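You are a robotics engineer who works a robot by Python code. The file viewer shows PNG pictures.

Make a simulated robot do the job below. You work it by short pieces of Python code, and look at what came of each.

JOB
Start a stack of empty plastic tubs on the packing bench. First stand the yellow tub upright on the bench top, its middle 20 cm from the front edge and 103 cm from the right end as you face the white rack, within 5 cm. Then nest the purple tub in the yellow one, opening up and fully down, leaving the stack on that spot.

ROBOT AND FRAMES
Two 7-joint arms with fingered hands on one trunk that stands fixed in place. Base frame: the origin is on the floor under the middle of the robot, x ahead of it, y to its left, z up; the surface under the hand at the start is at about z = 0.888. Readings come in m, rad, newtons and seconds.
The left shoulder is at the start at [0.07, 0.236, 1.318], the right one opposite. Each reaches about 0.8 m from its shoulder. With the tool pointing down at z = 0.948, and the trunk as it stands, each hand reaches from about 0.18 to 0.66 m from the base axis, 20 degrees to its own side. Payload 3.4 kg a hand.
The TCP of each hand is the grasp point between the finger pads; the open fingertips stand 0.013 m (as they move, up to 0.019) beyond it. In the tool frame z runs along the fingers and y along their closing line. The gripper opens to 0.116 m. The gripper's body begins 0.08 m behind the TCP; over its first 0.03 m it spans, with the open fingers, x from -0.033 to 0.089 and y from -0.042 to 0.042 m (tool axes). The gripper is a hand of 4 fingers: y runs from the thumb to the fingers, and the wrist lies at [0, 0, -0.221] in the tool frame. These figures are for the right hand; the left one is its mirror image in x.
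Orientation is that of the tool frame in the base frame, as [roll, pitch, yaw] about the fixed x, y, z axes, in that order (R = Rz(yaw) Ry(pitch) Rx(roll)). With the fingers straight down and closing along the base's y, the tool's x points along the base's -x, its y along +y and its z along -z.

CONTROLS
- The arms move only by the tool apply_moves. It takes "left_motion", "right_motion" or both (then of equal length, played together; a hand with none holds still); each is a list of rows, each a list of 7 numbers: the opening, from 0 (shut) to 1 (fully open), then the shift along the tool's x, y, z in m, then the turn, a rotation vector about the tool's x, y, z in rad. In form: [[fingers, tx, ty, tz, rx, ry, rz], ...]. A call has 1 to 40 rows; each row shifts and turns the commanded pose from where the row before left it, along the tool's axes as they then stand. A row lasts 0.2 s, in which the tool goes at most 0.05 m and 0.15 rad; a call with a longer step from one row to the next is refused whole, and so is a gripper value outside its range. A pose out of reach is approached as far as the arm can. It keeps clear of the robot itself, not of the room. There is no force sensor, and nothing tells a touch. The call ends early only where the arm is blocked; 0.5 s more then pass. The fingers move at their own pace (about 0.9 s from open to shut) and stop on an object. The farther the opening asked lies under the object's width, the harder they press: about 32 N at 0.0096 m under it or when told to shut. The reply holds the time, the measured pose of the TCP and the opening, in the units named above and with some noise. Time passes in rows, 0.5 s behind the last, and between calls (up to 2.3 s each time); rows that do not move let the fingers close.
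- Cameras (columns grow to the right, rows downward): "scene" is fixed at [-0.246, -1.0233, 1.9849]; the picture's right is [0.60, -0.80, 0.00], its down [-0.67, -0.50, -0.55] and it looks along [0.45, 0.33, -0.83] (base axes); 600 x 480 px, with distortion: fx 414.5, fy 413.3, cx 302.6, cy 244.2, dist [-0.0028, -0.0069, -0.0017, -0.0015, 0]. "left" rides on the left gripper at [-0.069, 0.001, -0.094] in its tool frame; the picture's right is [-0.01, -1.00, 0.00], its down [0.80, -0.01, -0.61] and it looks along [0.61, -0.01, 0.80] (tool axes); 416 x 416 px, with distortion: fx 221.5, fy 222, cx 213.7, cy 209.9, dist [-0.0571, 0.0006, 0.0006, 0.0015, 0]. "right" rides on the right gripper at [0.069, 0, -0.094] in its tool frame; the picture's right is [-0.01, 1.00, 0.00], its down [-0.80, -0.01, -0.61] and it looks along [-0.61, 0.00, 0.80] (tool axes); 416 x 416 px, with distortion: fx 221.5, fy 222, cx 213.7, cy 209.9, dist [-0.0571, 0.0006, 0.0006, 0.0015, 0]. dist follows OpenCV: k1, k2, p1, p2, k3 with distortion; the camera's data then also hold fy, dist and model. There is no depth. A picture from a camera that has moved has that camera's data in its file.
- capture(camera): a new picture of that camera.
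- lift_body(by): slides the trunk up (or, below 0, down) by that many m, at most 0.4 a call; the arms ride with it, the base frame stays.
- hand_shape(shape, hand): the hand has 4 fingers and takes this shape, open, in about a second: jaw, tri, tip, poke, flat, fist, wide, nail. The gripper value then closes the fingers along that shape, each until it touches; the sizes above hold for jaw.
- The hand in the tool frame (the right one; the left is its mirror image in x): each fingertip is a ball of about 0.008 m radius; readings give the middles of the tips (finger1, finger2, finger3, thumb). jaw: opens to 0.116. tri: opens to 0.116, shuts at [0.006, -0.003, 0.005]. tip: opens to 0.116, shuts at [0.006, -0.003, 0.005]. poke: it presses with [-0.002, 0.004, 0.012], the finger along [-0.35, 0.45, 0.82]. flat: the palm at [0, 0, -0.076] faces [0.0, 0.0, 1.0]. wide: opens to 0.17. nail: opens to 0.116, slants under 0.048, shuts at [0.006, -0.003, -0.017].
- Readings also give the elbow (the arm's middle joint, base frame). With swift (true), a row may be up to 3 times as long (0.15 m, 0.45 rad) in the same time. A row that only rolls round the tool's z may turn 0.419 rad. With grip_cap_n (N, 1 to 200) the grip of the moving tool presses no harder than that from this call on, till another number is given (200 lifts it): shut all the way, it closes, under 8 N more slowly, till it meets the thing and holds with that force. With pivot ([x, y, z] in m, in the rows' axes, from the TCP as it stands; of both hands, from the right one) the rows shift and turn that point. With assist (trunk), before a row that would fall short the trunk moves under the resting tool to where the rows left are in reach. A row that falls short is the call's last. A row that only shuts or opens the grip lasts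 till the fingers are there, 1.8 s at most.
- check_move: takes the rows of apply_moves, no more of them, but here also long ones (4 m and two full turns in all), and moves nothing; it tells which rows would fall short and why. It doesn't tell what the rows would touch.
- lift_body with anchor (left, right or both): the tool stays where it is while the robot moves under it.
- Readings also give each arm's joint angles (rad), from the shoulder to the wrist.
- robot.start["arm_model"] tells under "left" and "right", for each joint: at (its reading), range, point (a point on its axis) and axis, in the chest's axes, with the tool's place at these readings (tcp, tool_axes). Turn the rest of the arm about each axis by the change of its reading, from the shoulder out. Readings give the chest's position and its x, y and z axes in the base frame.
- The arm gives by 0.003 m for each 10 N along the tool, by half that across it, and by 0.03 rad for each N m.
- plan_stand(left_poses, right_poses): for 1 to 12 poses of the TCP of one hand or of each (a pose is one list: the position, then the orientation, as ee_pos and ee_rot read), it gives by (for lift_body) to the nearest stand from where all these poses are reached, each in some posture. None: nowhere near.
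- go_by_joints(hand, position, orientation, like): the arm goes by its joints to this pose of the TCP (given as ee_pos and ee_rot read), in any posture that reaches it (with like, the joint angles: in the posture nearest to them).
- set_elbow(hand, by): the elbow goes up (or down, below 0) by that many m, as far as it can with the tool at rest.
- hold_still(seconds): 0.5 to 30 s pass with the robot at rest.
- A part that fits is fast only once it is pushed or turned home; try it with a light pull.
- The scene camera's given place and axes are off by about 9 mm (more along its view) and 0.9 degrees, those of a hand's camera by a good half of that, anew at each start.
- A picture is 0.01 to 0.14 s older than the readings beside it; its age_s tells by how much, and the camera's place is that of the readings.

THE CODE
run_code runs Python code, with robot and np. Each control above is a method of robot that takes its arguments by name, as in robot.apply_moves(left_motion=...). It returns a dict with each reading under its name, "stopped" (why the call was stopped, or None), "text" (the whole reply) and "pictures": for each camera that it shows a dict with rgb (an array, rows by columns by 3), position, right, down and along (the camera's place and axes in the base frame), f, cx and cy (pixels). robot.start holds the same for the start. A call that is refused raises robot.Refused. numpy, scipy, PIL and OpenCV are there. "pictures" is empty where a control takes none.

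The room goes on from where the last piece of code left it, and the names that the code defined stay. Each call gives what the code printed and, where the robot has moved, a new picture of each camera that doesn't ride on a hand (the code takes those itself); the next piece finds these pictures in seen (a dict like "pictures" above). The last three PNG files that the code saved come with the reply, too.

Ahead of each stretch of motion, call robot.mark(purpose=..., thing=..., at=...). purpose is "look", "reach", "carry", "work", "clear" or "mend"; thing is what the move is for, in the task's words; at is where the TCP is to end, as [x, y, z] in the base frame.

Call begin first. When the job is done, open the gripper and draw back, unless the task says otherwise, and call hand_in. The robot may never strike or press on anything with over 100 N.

Request:
begin()

```text
The code runs in /workdir/runs/start0.
time_s: 0.0
left_ee_pos: [0.4038, -0.081, 1.3105]
left_ee_rot: [3.14, -0.002, 3.141]
left_gripper_width: 0.1158
left_shape: jaw
left_fingertips: [[-0.0192, 0.0656, 0.0052], [0.0186, 0.0656, 0.0045], [0.0183, -0.0661, 0.0047], [-0.019, -0.0651, 0.0046]]
left_joint angles: [2.016, -0.035, -1.401, 1.23, -1.189, 1.848, -0.215]
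left_elbow: [0.3112, 0.1963, 1.4381]
right_ee_pos: [0.3415, -0.3827, 1.3237]
right_ee_rot: [-3.139, 0.0, -3.142]
right_gripper_width: 0.1158
right_shape: jaw
right_fingertips: [[0.0194, 0.066, 0.0055], [-0.0187, 0.0659, 0.0049], [-0.0187, -0.0658, 0.0046], [0.019, -0.0659, 0.0053]]
right_joint angles: [0.295, 2.197, 0.094, 1.915, -0.855, 1.723, 1.904]
right_elbow: [0.0492, -0.4571, 1.4837]
trunk travel left (down, up): [-0.825, 0.115]
chest position: [0.0025, -0.0013, 1.3182]
chest axes: [[1.0, 0.0002, -0.0021], [-0.0002, 1.0, 0.0017], [0.0021, -0.0017, 1.0]]
at 0 s; pictures: scene
```

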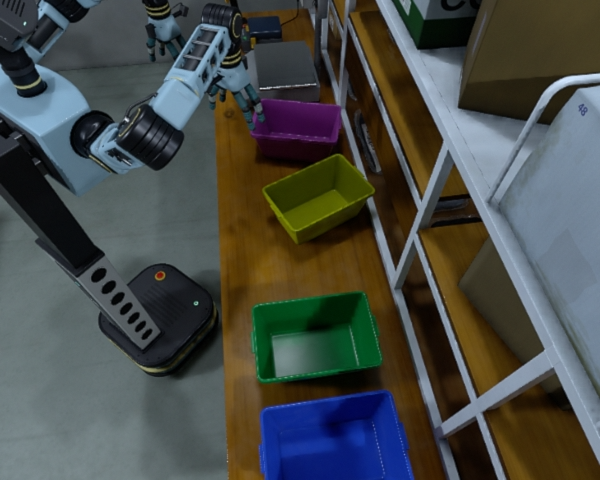

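```python
import numpy as np, cv2
from PIL import Image
print(robot.start.keys())
print(robot.start['arm_model'])
P={}
for c in ['scene','left','right']:
    r=robot.capture(camera=c)
    p=r['pictures'][c]; P[c]=p
    print(c,{k:v for k,v in p.items() if k!='rgb'})
    Image.fromarray(p['rgb']).resize((p['rgb'].shape[1]*2,p['rgb'].shape[0]*2),Image.LANCZOS).save(c+'.png')
```

```text
dict_keys(['stopped', 'text', 'time_s', 'left_ee_pos', 'left_ee_rot', 'left_gripper_width', 'left_shape', 'left_fingertips', 'left_joint angles', 'left_elbow', 'right_ee_pos', 'right_ee_rot', 'right_gripper_width', 'right_shape', 'right_fingertips', 'right_joint angles', 'right_elbow', 'trunk travel left (down, up)', 'chest position', 'chest axes', 'pictures', 'arm_model'])
{'left': {'at': [2.0162, -0.03421, -1.40098, 1.22993, -1.18857, 1.84743, -0.21398], 'range': [[-1.15192, 2.96706], [-0.40143, 2.56563], [-2.56563, 2.56563], [0.03491, 2.51327], [-2.86234, 2.86234], [-2.00713, 2.00713], [-3.00197, 3.00197]], 'point': [[0.0673, 0.1714, -0.0001], [0.0673, 0.2383, -0.0002], [0.1412, 0.2356, 0.0353], [0.3107, 0.2009, 0.1221], [0.3559, 0.1183, 0.1593], [0.3979, -0.0756, 0.2163], [0.3981, -0.0757, 0.1613]], 'axis': [[0.0, -1.0, 0.0017], [-0.4327, 0.0015, 0.9015], [-0.901, 0.0334, -0.4325], [0.4213, -0.1704, -0.8908], [-0.2038, 0.9393, -0.2761], [0.9771, 0.2127, 0.0026], [-0.0032, 0.0024, 1.0]], 'slides': [False, False, False, False, False, False, False], 'tcp': [0.3986, -0.0761, -0.0052], 'tool_axes': [[-1.0, -0.0004, -0.0032], [-0.0004, 1.0, -0.0024], [0.0032, -0.0024, -1.0]]}, 'right': {'at': [0.29479, 2.19667, 0.0939, 1.9141, -0.85486, 1.72247, 1.90485], 'range': [[-1.15192, 2.96706], [-0.40143, 2.56563], [-2.56563, 2.56563], [0.03491, 2.51327], [-2.86234, 2.86234], [-2.00713, 2.00713], [-3.00197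, 3.00197]], 'point': [[0.0673, -0.167, 0.0005], [0.0673, -0.2339, 0.0006], [0.0532, -0.3003, 0.0467], [0.047, -0.4537, 0.1646], [0.142, -0.4435, 0.1982], [0.3346, -0.3764, 0.2299], [0.3348, -0.3766, 0.1749]], 'axis': [[0.0, -1.0, 0.0017], [-0.9562, -0.0005, -0.2926], [-0.1714, -0.8095, 0.5615], [-0.3257, 0.5845, 0.7432], [0.9332, 0.3248, 0.1535], [-0.3282, 0.9446, -0.0035], [0.0034, -0.0025, -1.0]], 'slides': [False, False, False, False, False, False, False], 'tcp': [0.3354, -0.377, 0.0085], 'tool_axes': [[-1.0, -0.0003, -0.0034], [-0.0003, 1.0, -0.0025], [0.0034, -0.0025, -1.0]]}}
scene {'position': array([-0.246 , -1.0233,  1.9849]), 'right': array([ 0.5971, -0.8021,  0.    ]), 'down': array([-0.6674, -0.4968, -0.5547]), 'along': array([ 0.445 ,  0.3312, -0.832 ]), 'f': 414.5, 'cx': 302.6, 'cy': 244.2, 'fy': 413.3, 'dist': array([-0.0028, -0.0069, -0.0017, -0.0015,  0.    ]), 'model': 'radial', 'age_s': 0.11}
left {'position': array([ 0.4734, -0.0808,  1.4072]), 'right': array([ 0.0093, -1.    , -0.0016]), 'down': array([-0.7932, -0.0084,  0.6089]), 'along': array([-0.6089, -0.0043, -0.7932]), 'f': 221.5, 'cx': 213.7, 'cy': 209.9, 'fy': 222.0, 'dist': array([-0.0571,  0.0006,  0.0006,  0.0015,  0.    ]), 'model': 'radial', 'age_s': 0.116}
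right {'position': array([ 0.2721, -0.3811,  1.4197]), 'right': array([ 9.e-03,  1.e+00, -5.e-04]), 'down': array([ 0.7958, -0.0069,  0.6055]), 'along': array([ 0.6055, -0.0059, -0.7958]), 'f': 221.5, 'cx': 213.7, 'cy': 209.9, 'fy': 222.0, 'dist': array([-0.0571,  0.0006,  0.0006,  0.0015,  0.    ]), 'model': 'radial', 'age_s': 0.105}
at 0 s; pictures: scene.png, left.png, right.png
```

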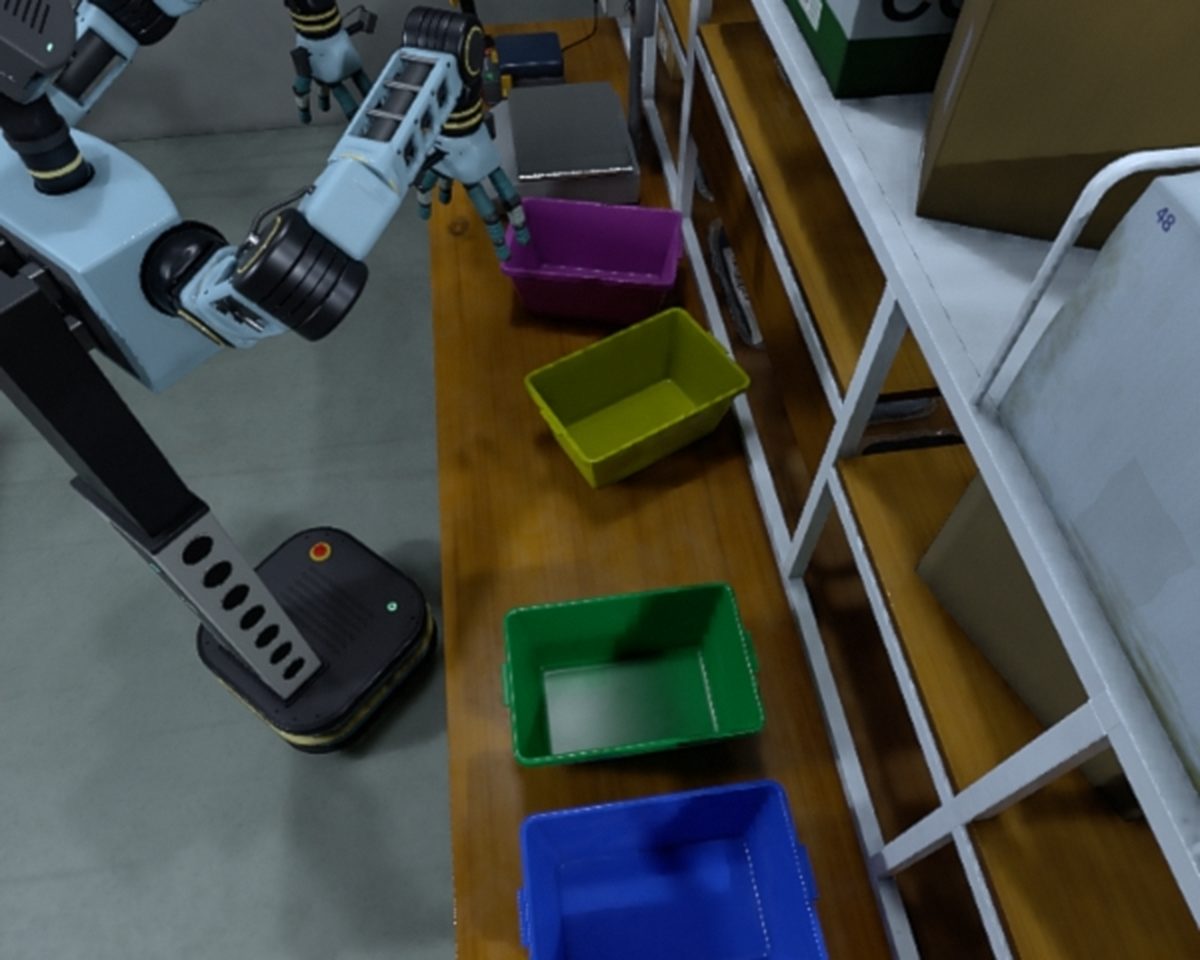

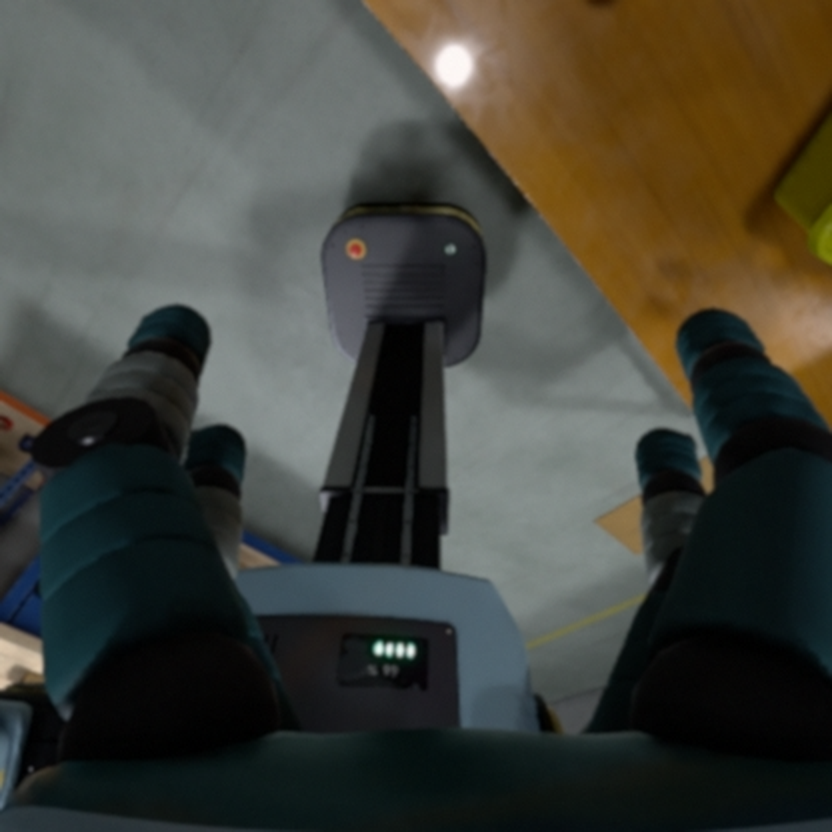

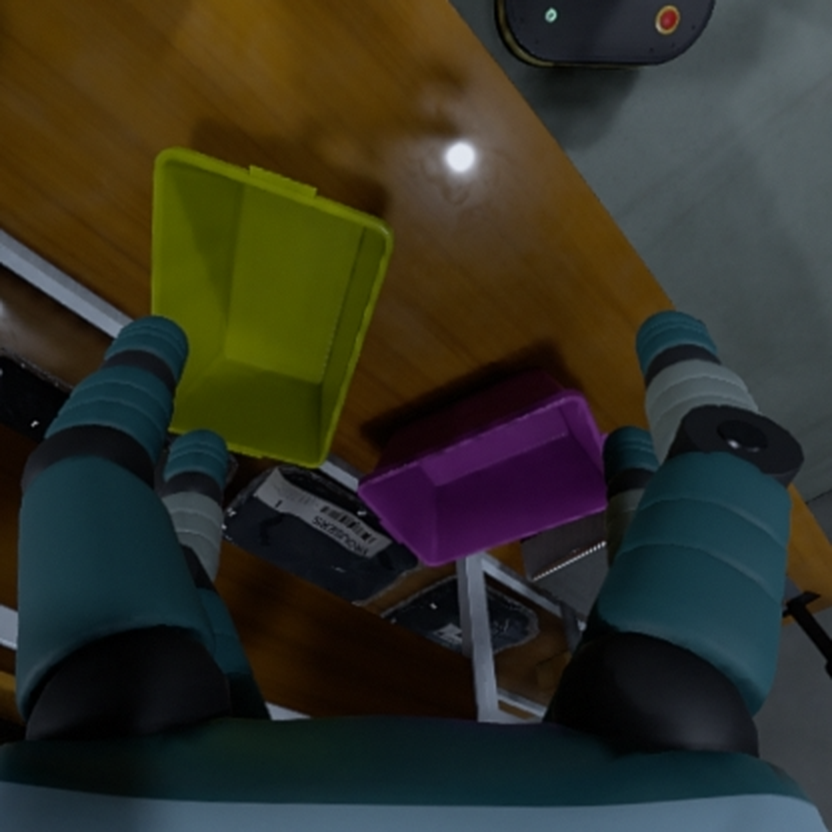

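```python
from scipy.spatial.transform import Rotation as Rot
def KD(p): return np.array([[p['f'],0,p['cx']],[0,p['fy'],p['cy']],[0,0,1.]]), np.array(p['dist'],float)
def Rc(p):
    M=np.array([p['right'],p['down'],p['along']]).T
    u,s,vt=np.linalg.svd(M); return u@vt
def ray(p,uv):
    K,D=KD(p); n=cv2.undistortPoints(np.array(uv,float).reshape(-1,1,2),K,D).reshape(-1,2)
    d=np.c_[n,np.ones(len(n))]@Rc(p).T
    return d/np.linalg.norm(d,axis=1,keepdims=True)
def onz(p,uv,z):
    d=ray(p,uv); t=(z-p['position'][2])/d[:,2]
    return p['position']+d*t[:,None]
def proj(p,X):
    K,D=KD(p); Xc=(np.array(X,float).reshape(-1,3)-p['position'])@Rc(p)
    uv,_=cv2.projectPoints(Xc,np.zeros(3),np.zeros(3),K,D)
    uv=uv.reshape(-1,2); 
    r=np.hypot(Xc[:,0],Xc[:,1])/np.maximum(Xc[:,2],1e-6)
    uv[(Xc[:,2]<=0)|(r>2)]=-1e4
    return uv
def tri(obs):
    A=np.zeros((3,3));b=np.zeros(3)
    for p,uv in obs:
        d=ray(p,[uv])[0];M=np.eye(3)-np.outer(d,d);A+=M;b+=M@p['position']
    X=np.linalg.solve(A,b)
    return X,[np.round(proj(p,X)[0]-uv,1) for p,uv in obs]
def crop(p,x0,y0,x1,y1,s,name,gam=1.0,grid=10):
    im=p['rgb'][y0:y1,x0:x1].astype(np.float32)/255
    im=(im**gam*255).astype(np.uint8)
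    im=cv2.resize(im,None,fx=s,fy=s,interpolation=cv2.INTER_CUBIC)
    for x in range((x0//grid+1)*grid,x1,grid):
        X=int((x-x0+.5)*s); cv2.line(im,(X,0),(X,6),(255,255,255),1)
        if x%(2*grid)==0: cv2.putText(im,str(x),(X-12,18),0,0.4,(255,255,255),1)
    for y in range((y0//grid+1)*grid,y1,grid):
        Y=int((y-y0+.5)*s); cv2.line(im,(0,Y),(6,Y),(255,255,255),1)
        if y%(2*grid)==0: cv2.putText(im,str(y),(8,Y+4),0,0.4,(255,255,255),1)
    Image.fromarray(im).save(name)
S=P['scene']
e=onz(S,[[215,110],[219.5,240],[224,380],[228,478]],0.888);print(e)
print(onz(P['left'],[[182,0],[260,97],[340,200]],0.888))
print(onz(P['right'],[[224,0],[290,97],[335,152],[400,250]],0.888))
print(onz(S,[[240,12],[310,9]],0.888))
crop(S,230,80,400,260,6,'a.png',0.7)
crop(P['right'],60,50,330,300,4,'b.png',0.7)
crop(S,200,0,400,130,5,'c.png',0.7)
```

```text
[[ 0.65432075  0.0889414   0.888     ]
 [ 0.19479602 -0.36374862  0.888     ]
 [-0.12484905 -0.67759065  0.888     ]
 [-0.28586817 -0.8384088   0.888     ]]
[[ 0.54290942 -0.0224462   0.888     ]
 [ 0.38160274 -0.18021324  0.888     ]
 [ 0.11502804 -0.44957812  0.888     ]]
[[ 0.19882576 -0.36262136  0.888     ]
 [ 0.36526278 -0.21393547  0.888     ]
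 [ 0.49337881 -0.07323506  0.888     ]
 [ 0.86680931  0.29697438  0.888     ]]
[[1.290234   0.51512087 0.888     ]
 [1.52712256 0.24804504 0.888     ]]
at 0 s; pictures: a.png, b.png, c.png
```

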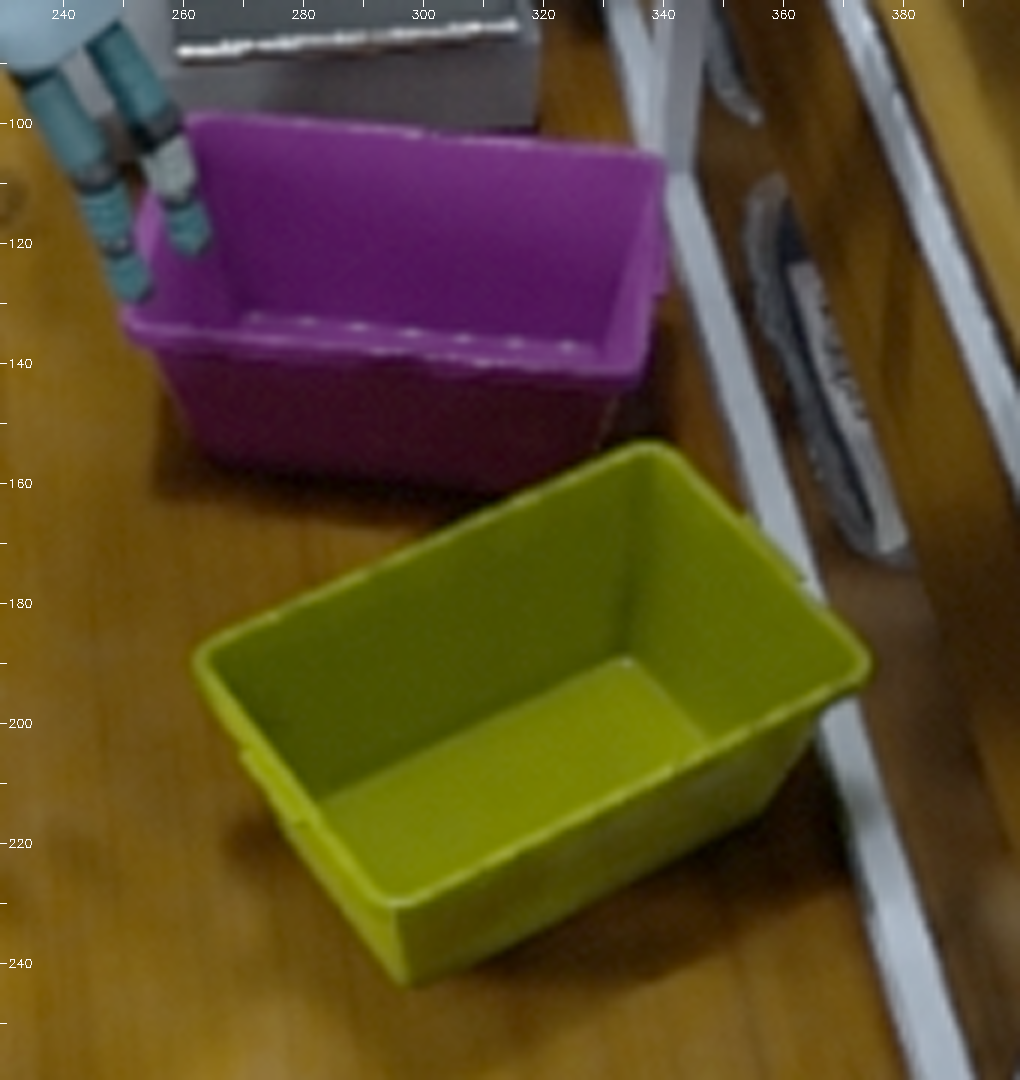

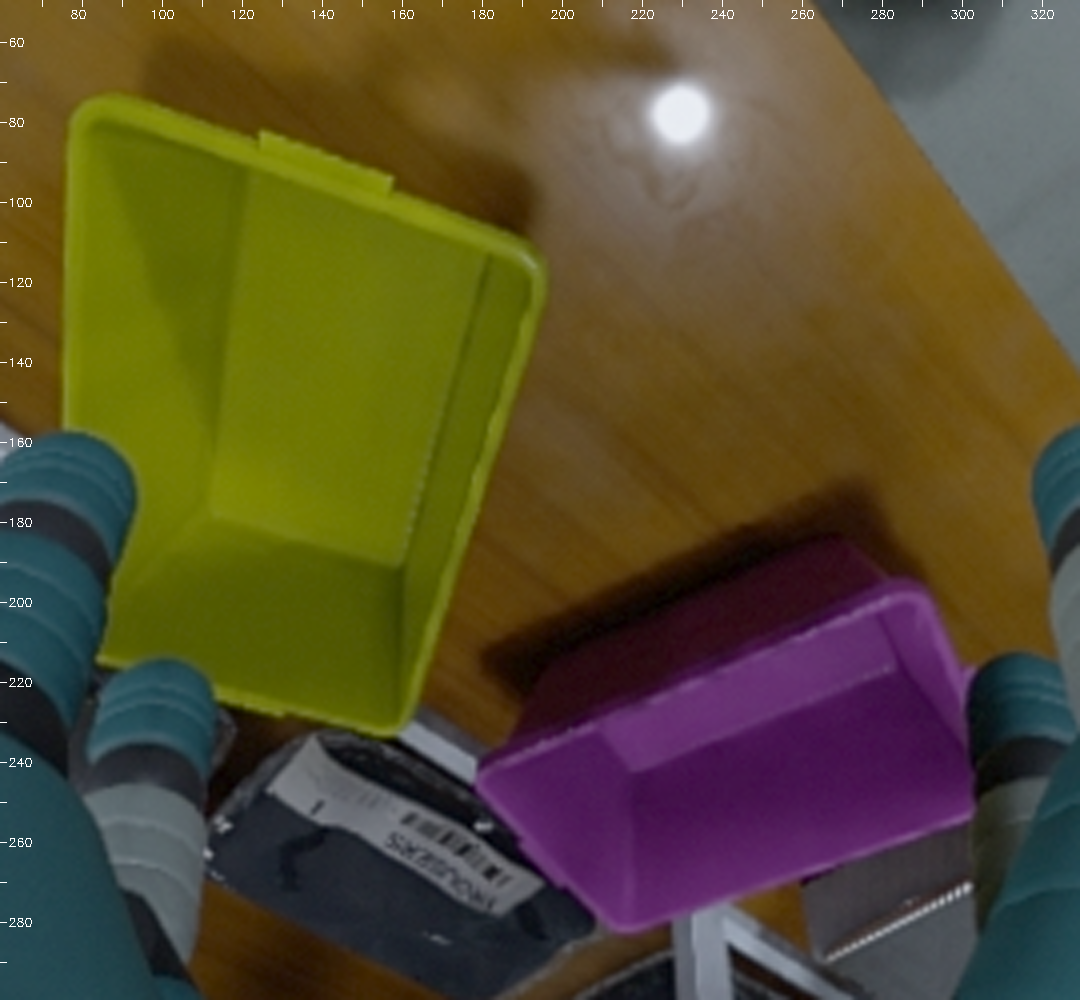

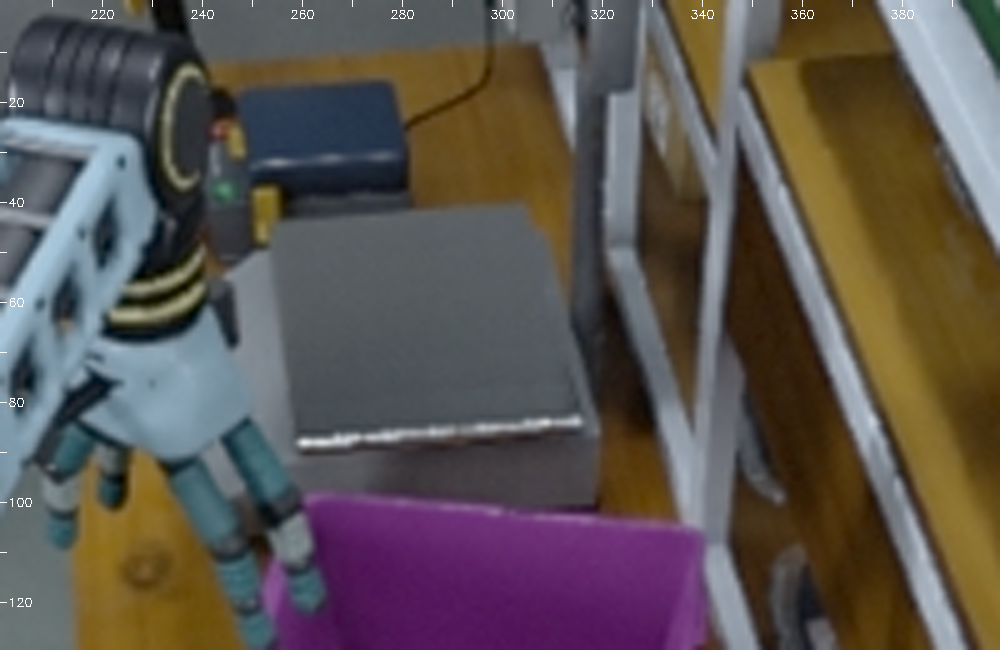

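```python
R0=P['right'];L0=P['left']
def sa(X,Y): return (230+X/6-.5,80+Y/6-.5)
def rb(X,Y): return (60+X/4-.5,50+Y/4-.5)
pairs={'yA':(sa(203,657),rb(533,258)),'yB':(sa(652,447),rb(400,728)),'yD':(sa(390,903),rb(92,108)),
'yBfloor':(sa(628,660),rb(400,568)),'ytab1':(sa(241,752),rb(392,177)),'ytab2':(sa(296,820),rb(261,132)),
'pNL':(sa(130,322),rb(912,590)),'pNR':(sa(635,372),rb(484,772)),'pFR':(sa(657,157),rb(620,925))}
for k,(a,b) in pairs.items():
    X,e=tri([(S,a),(R0,b)]);print(k,X.round(4),e)
print('knot',tri([(S,(229,114)),(L0,(300,-1))]))
print(onz(S,[sa(407,985),sa(762,808)],0.888))
for z in [1.0,1.02]:
    print(z,onz(S,[sa(203,657),sa(652,447),sa(863,663),sa(390,903)],z).round(3))
    print(z,onz(S,[sa(130,322),sa(635,372),sa(657,157),sa(195,120)],z).round(3))
# fingertips
st=robot.start
im=Image.fromarray(S['rgb']).resize((1800,1440),Image.LANCZOS);im=np.array(im)
for h in ['left','right']:
    R=Rot.from_euler('xyz',st[h+'_ee_rot']).as_matrix()
    T=np.array(st[h+'_ee_pos'])+np.array(st[h+'_fingertips'])@R.T
    for uv in proj(S,T):
        print(h,uv.round(1)); cv2.circle(im,tuple(((uv+.5)*3).astype(int)),3,(255,0,0),-1)
Image.fromarray(im[0:500,350:900]).resize((1100,1000)).save('a.png')
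```

```text
yA [ 0.368  -0.4178  1.0142] [array([ 0.7, -0.4]), array([ 0.6, -1.3])]
yB [ 0.6345 -0.5173  1.0186] [array([ 0.8, -1.7]), array([-0. , -2.5])]
yD [ 0.3014 -0.5916  1.0177] [array([ 1.3, -0.8]), array([ 0.8, -2.8])]
yBfloor [ 0.6007 -0.5367  0.8876] [array([ 1.3, -1.8]), array([ 0.3, -2.7])]
ytab1 [ 0.3326 -0.4738  1.0142] [array([ 1.2, -0.7]), array([ 1. , -2.5])]
ytab2 [ 0.3136 -0.5242  1.0174] [array([ 1.2, -0.7]), array([ 0.9, -2.6])]
pNL [ 0.5436 -0.2187  1.0106] [array([ 0.9, -0.9]), array([ 0.6, -1.9])]
pNR [ 0.684  -0.4719  1.0099] [array([ 0.5, -1.3]), array([-0.1, -1.7])]
pFR [ 0.8319 -0.3851  1.0238] [array([ 0.2, -1.2]), array([-0.4, -1.3])]
knot (array([ 0.51118503, -0.16826563,  1.08969399]), [array([ 2.5, -1.3]), array([-5.8,  8.8])])
[[ 0.33227837 -0.5719625   0.888     ]
 [ 0.54530571 -0.6589841   0.888     ]]
1.0 [[ 0.374 -0.408  1.   ]
 [ 0.643 -0.51   1.   ]
 [ 0.577 -0.687  1.   ]
 [ 0.307 -0.582  1.   ]]
1.0 [[ 0.547 -0.211  1.   ]
 [ 0.687 -0.468  1.   ]
 [ 0.853 -0.373  1.   ]
 [ 0.711 -0.123  1.   ]]
1.02 [[ 0.362 -0.421  1.02 ]
 [ 0.625 -0.52   1.02 ]
 [ 0.56  -0.694  1.02 ]
 [ 0.296 -0.591  1.02 ]]
1.02 [[ 0.531 -0.227  1.02 ]
 [ 0.668 -0.48   1.02 ]
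 [ 0.83  -0.386  1.02 ]
 [ 0.691 -0.141  1.02 ]]
left [160.6  46.9]
left [150.6  52.6]
left [183.5  69.2]
left [192.9  62.7]
right [211.8 101. ]
right [222.2  93.1]
right [262.  113.2]
right [252.  121.7]
at 0 s; pictures: a.png
```

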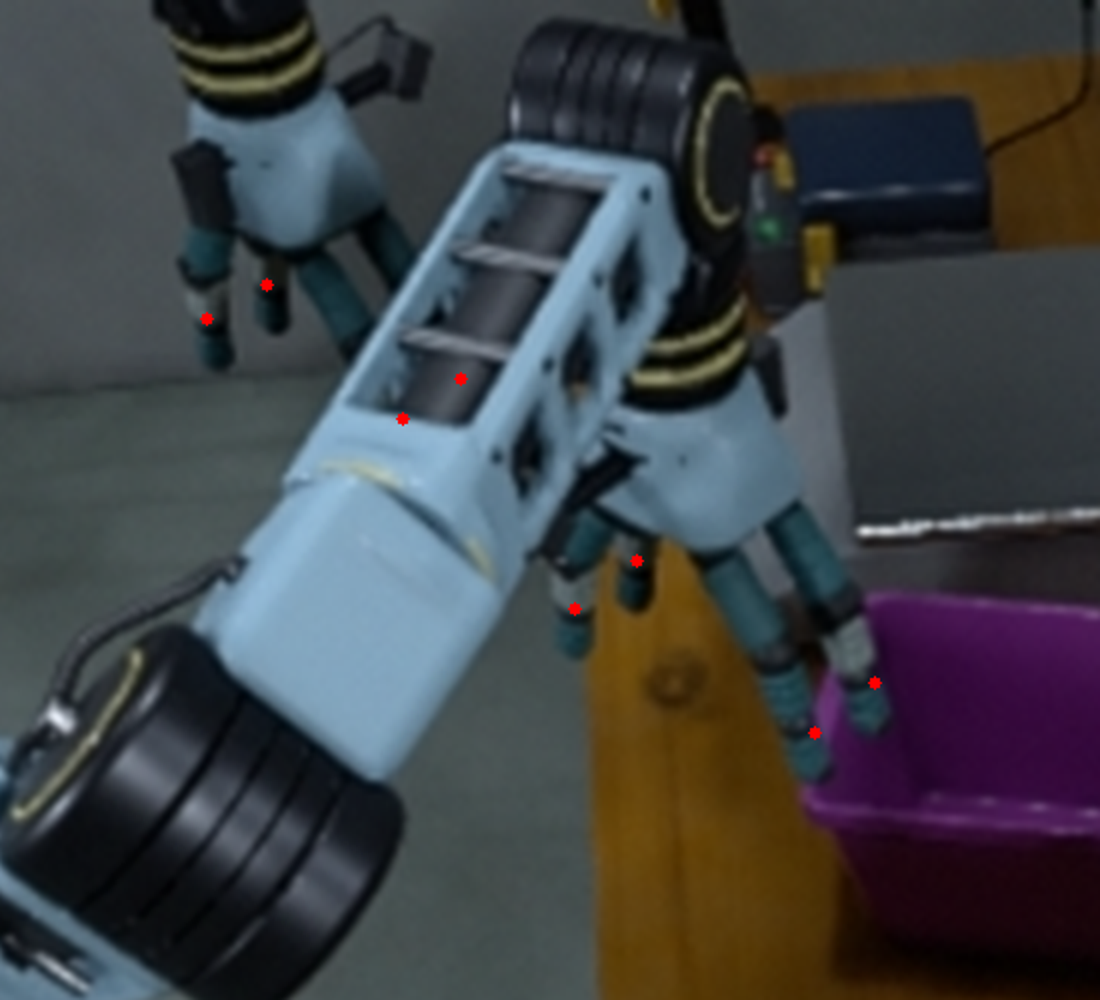

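```python
def cap(c,n=6):
    ps=[robot.capture(camera=c) for i in range(n)]
    p=dict(ps[-1]['pictures'][c])
    p['rgb']=np.mean([q['pictures'][c]['rgb'].astype(float) for q in ps],0).round().astype(np.uint8)
    for k in ['position','right','down','along']: p[k]=np.mean([q['pictures'][c][k] for q in ps],0)
    p['cam']=c
    return p,ps[-1]
S,r=cap('scene');R0,_=cap('right');L0,_=cap('left')
print(r['text'])
def pose(r,h): return np.array(r[h+'_ee_pos']),Rot.from_euler('xyz',r[h+'_ee_rot']).as_matrix()
def tips(r,h):
    p,R=pose(r,h); return p+np.array(r[h+'_fingertips'])@R.T
for h,p,n in [('right',R0,'a.png'),('left',L0,'b.png')]:
    im=(255*(p['rgb']/255.)**.7).astype(np.uint8)
    im=cv2.resize(im,None,fx=3,fy=3,interpolation=cv2.INTER_CUBIC)
    T=tips(st,h)
    for X,uv in zip(T,proj(p,T)):
        print(h,uv.round(1)); c=tuple(((uv+.5)*3).astype(int)); cv2.circle(im,c,3,(255,0,0),-1); cv2.circle(im,c,int(3*221.5*.008/np.linalg.norm(X-p['position'])),(255,0,0),1)
    Image.fromarray(im).save(n)
crop(S,200,270,440,480,5,'c.png',.7)
```

```text
taken
right [340.9 166.4]
right [320.6 223.9]
right [105.2 225.9]
right [ 83.9 169.7]
left [ 86.1 165.9]
left [105.9 222.8]
left [320.7 223.9]
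left [340.3 168.9]
at 0 s; pictures: a.png, b.png, c.png
```

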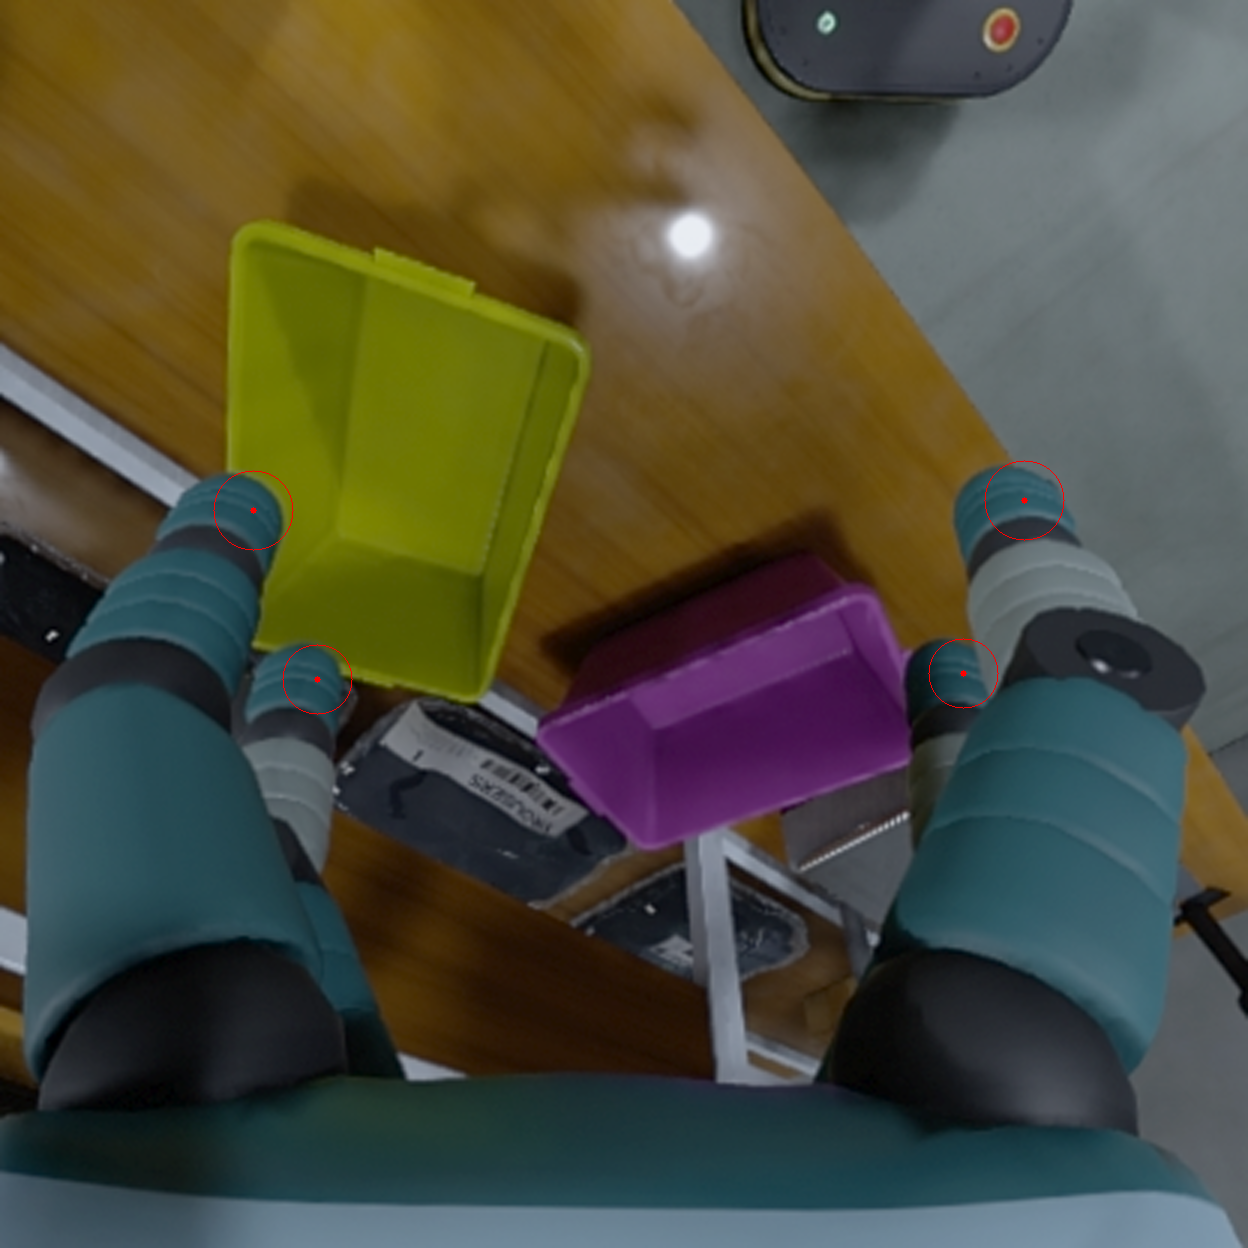

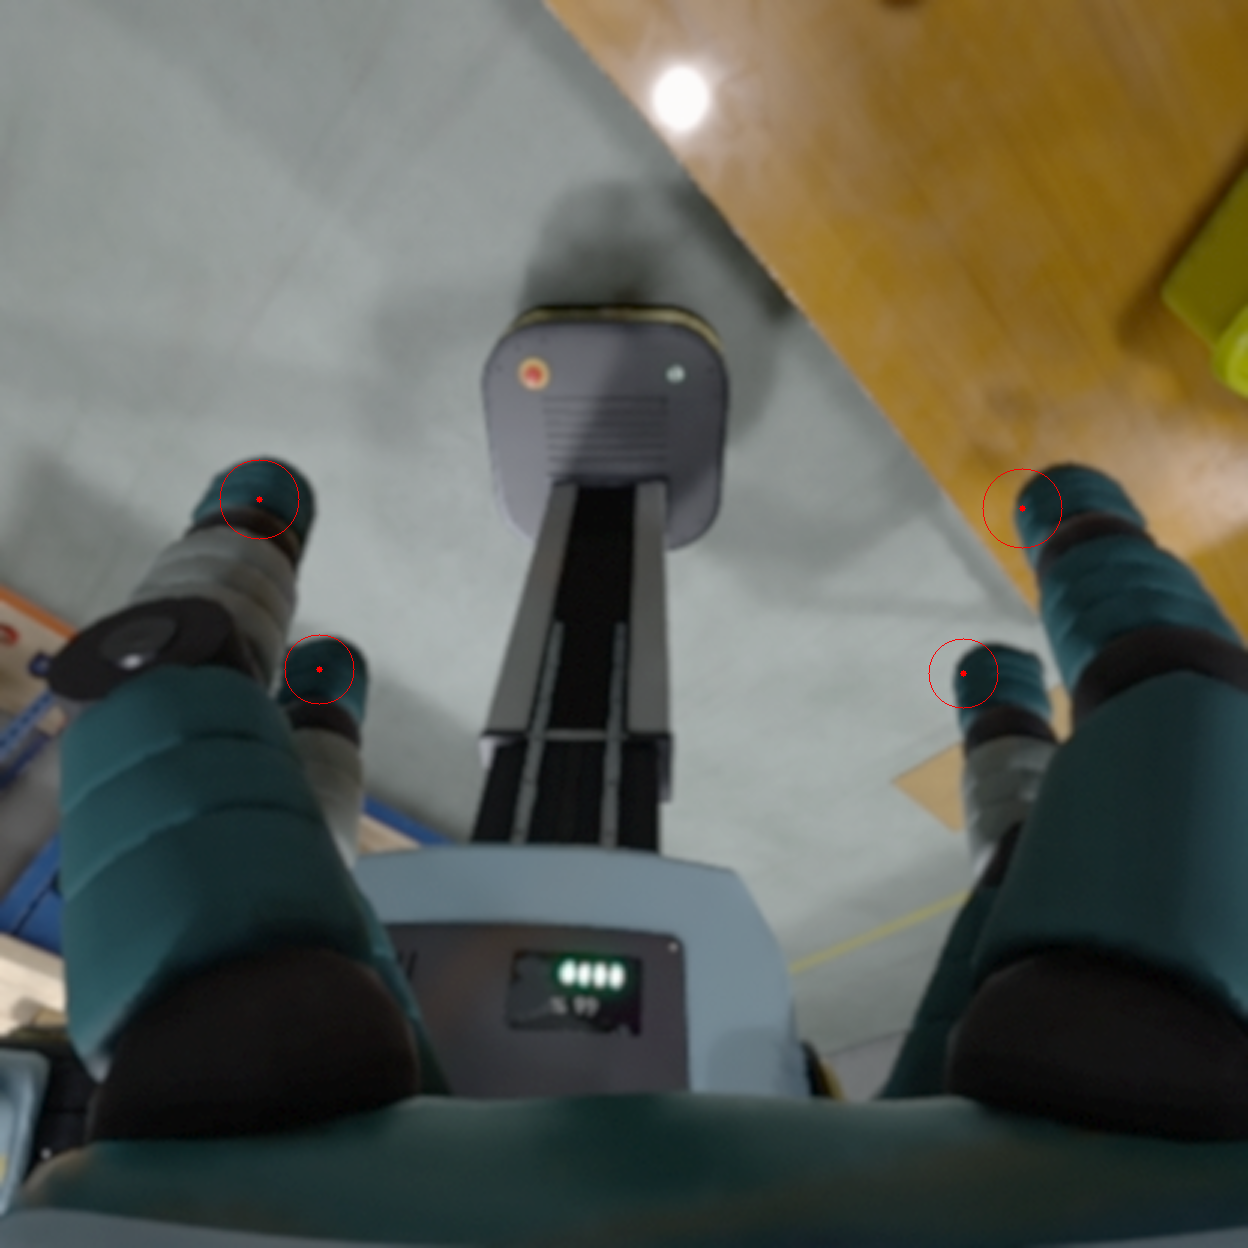

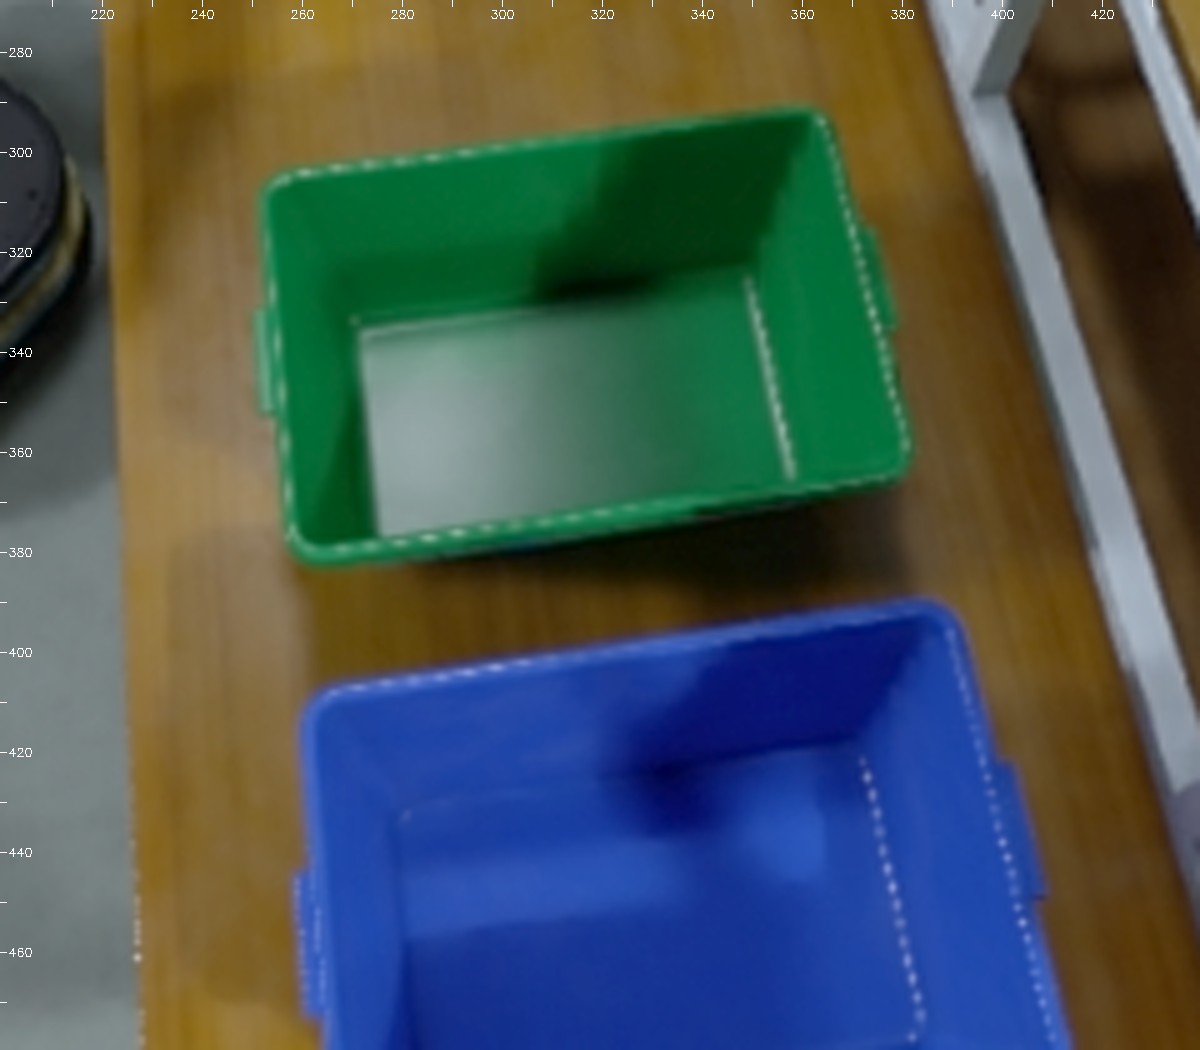

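```python
from scipy.optimize import least_squares
from scipy.ndimage import map_coordinates, gaussian_filter
def adj(p,d):
    q=dict(p);R=Rc(p);R2=R@Rot.from_rotvec(d[3:]).as_matrix()
    q['position']=p['position']+R@d[:3];q['right'],q['down'],q['along']=R2.T;return q
V={'S':S,'R0':R0,'L0':L0}
par=dict(scene=np.zeros(6),right=np.zeros(6),left=np.zeros(6),bench=np.array([np.radians(45),0.40,0.888]),
 dim=np.array([0.298,0.198,0.128,0.015]),y0=np.array([0.467,-0.555,np.radians(-20.5)]),p0=np.array([0.688,-0.302,np.radians(-61)]),g0=np.array([0.11,-0.77,np.radians(-45)]))
print(onz(S,[(253,305),(364,291),(382,364),(259,382)],1.016).mean(0))
par['g0'][:2]=onz(S,[(253,305),(364,291),(382,364),(259,382)],1.016).mean(0)[:2]
def cam(k,par): return adj(V[k],par[V[k]['cam']])
def rimpts(dim):
    L,W,H,rc=dim; pts=[];nr=[]
    for t in np.linspace(-.85,.85,14):
        for sg in (1,-1): pts.append([t*L/2,sg*W/2]);nr.append([0,sg])
    for t in [-.78,-.68,-.58,-.48,.48,.58,.68,.78]:
        for sg in (1,-1): pts.append([sg*L/2,t*W/2]);nr.append([sg,0])
    return np.array(pts),np.array(nr,float)
def tubX(ps,loc,z):
    c,s=np.cos(ps[2]),np.sin(ps[2]);return np.c_[ps[0]+c*loc[:,0]-s*loc[:,1],ps[1]+s*loc[:,0]+c*loc[:,1],np.full(len(loc),z)]
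def chroma(img,col):
    f=img.astype(float)+4; r,g,b=f[...,0],f[...,1],f[...,2]
    if col=='y': return np.clip((g-0.8*r-0.5*b)/(g+r),-.05,.08)*8
    if col=='p': return np.clip((0.5*(r+b)-g*1.15)/(r+b+g),0,.14)*7
    if col=='g': return np.clip((g-r*1.15)/(g+r),0,.5)*2
    if col=='b': return np.clip((b-g*1.15)/(g+b),0,.3)*3
    if col=='w': return np.clip((r-b)/(r+b+g),0,.4)*3
def edgefind(C,uv,nrm,w):
    t=np.arange(-w,w+.01,.25);v=map_coordinates(C,[uv[1]+t*nrm[1],uv[0]+t*nrm[0]],order=1,mode='nearest')
    g=-np.gradient(gaussian_filter(v,2));i=np.argmax(g)
    if i<2 or i>len(t)-3 or g[i]<0.025: return None
    a=max(0,i-5);b=i+6;gg=np.clip(g[a:b],0,None)
    return uv+nrm*(t[a:b]@gg/gg.sum())
def tubobs(k,name,col,par,w=4,occl=None):
    p=cam(k,par);C=chroma(p['rgb'],col);loc,nr=rimpts(par['dim']);z=par['bench'][2]+par['dim'][2]
    X=tubX(par[name],loc,z);X2=tubX(par[name],loc+nr*.002,z);X3=tubX(par[name],loc+nr[:,::-1]*.002,z);out=[]
    for i in range(len(X)):
        n3=(X2[i]-X[i])/.002; v=p['position']-X[i]
        if n3@v/v[2]>0.12: continue   # outer wall visible
        a,b,c=proj(p,[X[i],X2[i],X3[i]])
        if not(3<a[0]<p['rgb'].shape[1]-3 and 3<a[1]<p['rgb'].shape[0]-3): continue
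        if occl is not None and occl(a): continue
        t=(c-a)/np.linalg.norm(c-a);n=np.array([t[1],-t[0]]);n*=np.sign(n@(b-a))
        e=edgefind(C,a,n,w)
        if e is not None: out.append((i,e,n))
    return (k,name,out)
def benchobs(k,par,srange,w=6,occl=None):
    p=cam(k,par);C=p['rgb'][...,0].astype(float)-p['rgb'][...,2];C=C/80;out=[]
    a,o,z=par['bench'];u=np.array([np.cos(a),np.sin(a),0]);n=np.array([np.sin(a),-np.cos(a),0])
    for s in srange:
        X=u*s+n*o+[0,0,z];A,B,Cc=proj(p,[X,X-n*.002,X+u*.002])
        if not(3<A[0]<p['rgb'].shape[1]-3 and 3<A[1]<p['rgb'].shape[0]-3): continue
        if occl is not None and occl(A): continue
        t=(Cc-A)/np.linalg.norm(Cc-A);m=np.array([t[1],-t[0]]);m*=np.sign(m@(B-A))
        e=edgefind(C,A,m,w)
        if e is not None: out.append(e)
    return (k,np.array(out))
def sc(X,Y): return ((350+X/2)/3-.5,Y/6-.5)
TL,TR=tips(st,'left'),tips(st,'right')
known=[('S',TL[1],sc(216,352),.8),('S',TL[0],sc(273,316),.8),('S',TR[0],sc(574,641),.8),('S',TR[1],sc(636,594),.8),('S',TR[2],sc(870,714),.8),('S',TR[3],sc(812,764),.8)]
h3=lambda X,Y:(X/3-.5,Y/3-.5)
known+=[('R0',TR[0],h3(1000,509),4),('R0',TR[1],h3(943,676),4),('R0',TR[2],h3(304,681),4),('R0',TR[3],h3(236,518),4),
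        ('L0',TL[0],h3(270,502),4),('L0',TL[1],h3(331,673),4),('L0',TL[2],h3(991,680),4),('L0',TL[3],h3(1062,508),4)]
free={'estop':[('S',(159.8,275.3)),('R0',h3(1002,30)),('L0',h3(534,374))],'led':[('S',(195.6,302.8)),('R0',h3(826,22)),('L0',h3(676,374))],
 'tab1':[('S',pairs['ytab1'][0]),('R0',pairs['ytab1'][1])],'tab2':[('S',pairs['ytab2'][0]),('R0',pairs['ytab2'][1])],'yBf':[('S',pairs['yBfloor'][0]),('R0',pairs['yBfloor'][1])]}
for k,o in free.items(): par['pt_'+k]=tri([(V[a],uv) for a,uv in o])[0]
def solve(par,TO,BO,extra=None):
    keys=list(par);sz=np.cumsum([0]+[len(par[k]) for k in keys])
    un=lambda x:{k:x[sz[i]:sz[i+1]] for i,k in enumerate(keys)}
    def f(x):
        q=un(x);C={k:cam(k,q) for k in V};r=[]
        r+=list(q['scene']/np.r_[[.006,.006,.009],[.011]*3])
        for h in('left','right'): r+=list(q[h]/np.r_[[.004]*3,[.006]*3])
        r+=[(q['bench'][2]-.888)/.002,(q['dim'][3]-.015)/.001]
        for k,X,uv,s in known: r+=list((proj(C[k],X)[0]-uv)/s)
        for n,o in free.items():
            for k,uv in o: r+=list((proj(C[k],q['pt_'+n])[0]-uv)/.7)
        loc,_=rimpts(q['dim'])
        for k,name,o in TO:
            if not o: continue
            uv=proj(C[k],tubX(q[name],loc,q['bench'][2]+q['dim'][2]))
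            r+=[(uv[i]-e)@n/.8 for i,e,n in o]
        a,of,z=q['bench'];n=np.array([np.sin(a),-np.cos(a),0])
        for k,E in BO:
            X=onz(C[k],E,z);r+=list((X@n-of)/np.linalg.norm(X-C[k]['position'],axis=1)*C[k]['f']/.8)
        if extra: r+=list(extra(q,C))
        return np.array(r)
    s=least_squares(f,np.concatenate([par[k] for k in keys]),loss='soft_l1',x_scale=.01)
    cov=np.linalg.pinv(s.jac.T@s.jac)
    return {k:v.copy() for k,v in un(s.x).items()},s.fun,un(np.sqrt(np.diag(cov)))
occR=lambda a:(a[0]<122 and a[1]>152) or (a[0]>296 and a[1]>150)
occS=lambda a:(a[0]<267 and a[1]<133)
for it in range(3):
    w=5 if it==0 else 3
    TO=[tubobs('S','y0','y',par,w),tubobs('S','p0','p',par,w,occS),tubobs('S','g0','g',par,w),tubobs('R0','y0','y',par,w,occR),tubobs('R0','p0','p',par,w,occR)]
    BO=[benchobs('S',par,np.arange(-.8,.5,.05),6),benchobs('R0',par,np.arange(-.2,.3,.03),6,lambda a:a[1]>150),benchobs('L0',par,np.arange(-.3,.4,.03),6,lambda a:a[1]>200 or (a[0]>330 and a[1]>150))]
    par,res,sd=solve(par,TO,BO)
    print([len(t[2]) for t in TO],[len(b[1]) for b in BO],res.std())
np.set_printoptions(precision=4,suppress=True)
for k in par: print(k,par[k],sd[k])
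def drawtub(im,p,ps,par,s,x0=0,y0=0,col=(255,255,255),dz=0):
    L,W,H,_=par['dim'];loc=np.array([[1,1],[1,-1],[-1,-1],[-1,1],[1,1]])*[L/2,W/2]
    loc=np.concatenate([np.linspace(loc[i],loc[i+1],8) for i in range(4)])
    uv=proj(p,tubX(ps,loc,par['bench'][2]+H+dz));cv2.polylines(im,[(((uv-[x0,y0]+.5)*s)*16).astype(np.int32)],False,col,1,cv2.LINE_AA,4)
for k,n,s in [('S','a.png',4),('R0','b.png',3)]:
    p=cam(k,par);x0,y0=(200,80) if k=='S' else (0,0)
    im=cv2.resize(p['rgb'][y0:400,x0:420],None,fx=s,fy=s,interpolation=cv2.INTER_CUBIC)
    for nm in['y0','p0','g0']: drawtub(im,p,par[nm],par,s,x0,y0)
    for kk,nm,o in TO:
        if kk==k:
            for i,e,nn in o: cv2.circle(im,tuple(((e-[x0,y0]+.5)*s).astype(int)),2,(255,0,0),-1)
    Image.fromarray(im).save(n)
```

```text
[ 0.07802124 -0.81983277  1.016     ]
[22, 21, 30, 23, 18] [25, 14, 18] 0.567208114487794
[22, 21, 30, 25, 23] [25, 13, 18] 0.6127944856475641
[22, 21, 30, 25, 22] [25, 13, 18] 0.5833319379336563
scene [ 0.0043 -0.0105 -0.021  -0.0026  0.0005 -0.0034] [0.0041 0.0049 0.0106 0.0048 0.004  0.0037]
right [ 0.0028 -0.0011 -0.0001  0.0003  0.0024 -0.001 ] [0.0014 0.0012 0.0016 0.0039 0.0044 0.0039]
left [-0.0024 -0.0011  0.0027 -0.0028 -0.0094  0.0068] [0.0015 0.0013 0.0019 0.0047 0.005  0.0051]
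bench [0.7828 0.3941 0.8878] [0.0039 0.0018 0.002 ]
dim [0.3044 0.2043 0.1357 0.015 ] [0.0038 0.0026 0.0048 0.001 ]
y0 [ 0.4736 -0.5532 -0.3681] [0.0029 0.0028 0.006 ]
p0 [ 0.6983 -0.3    -1.0665] [0.0047 0.0023 0.0114]
g0 [ 0.0807 -0.825  -0.7797] [0.0033 0.0044 0.0071]
pt_estop [0.131  0.1159 0.2426] [0.0048 0.0078 0.0174]
pt_led [ 0.1301 -0.1287  0.2425] [0.0048 0.0055 0.0163]
pt_tab1 [ 0.3345 -0.471   1.0206] [0.002  0.0021 0.005 ]
pt_tab2 [ 0.3161 -0.5212  1.0222] [0.002  0.0025 0.0048]
pt_yBf [ 0.6077 -0.5345  0.8869] [0.0053 0.0035 0.0077]
at 0 s; pictures: a.png, b.png
```

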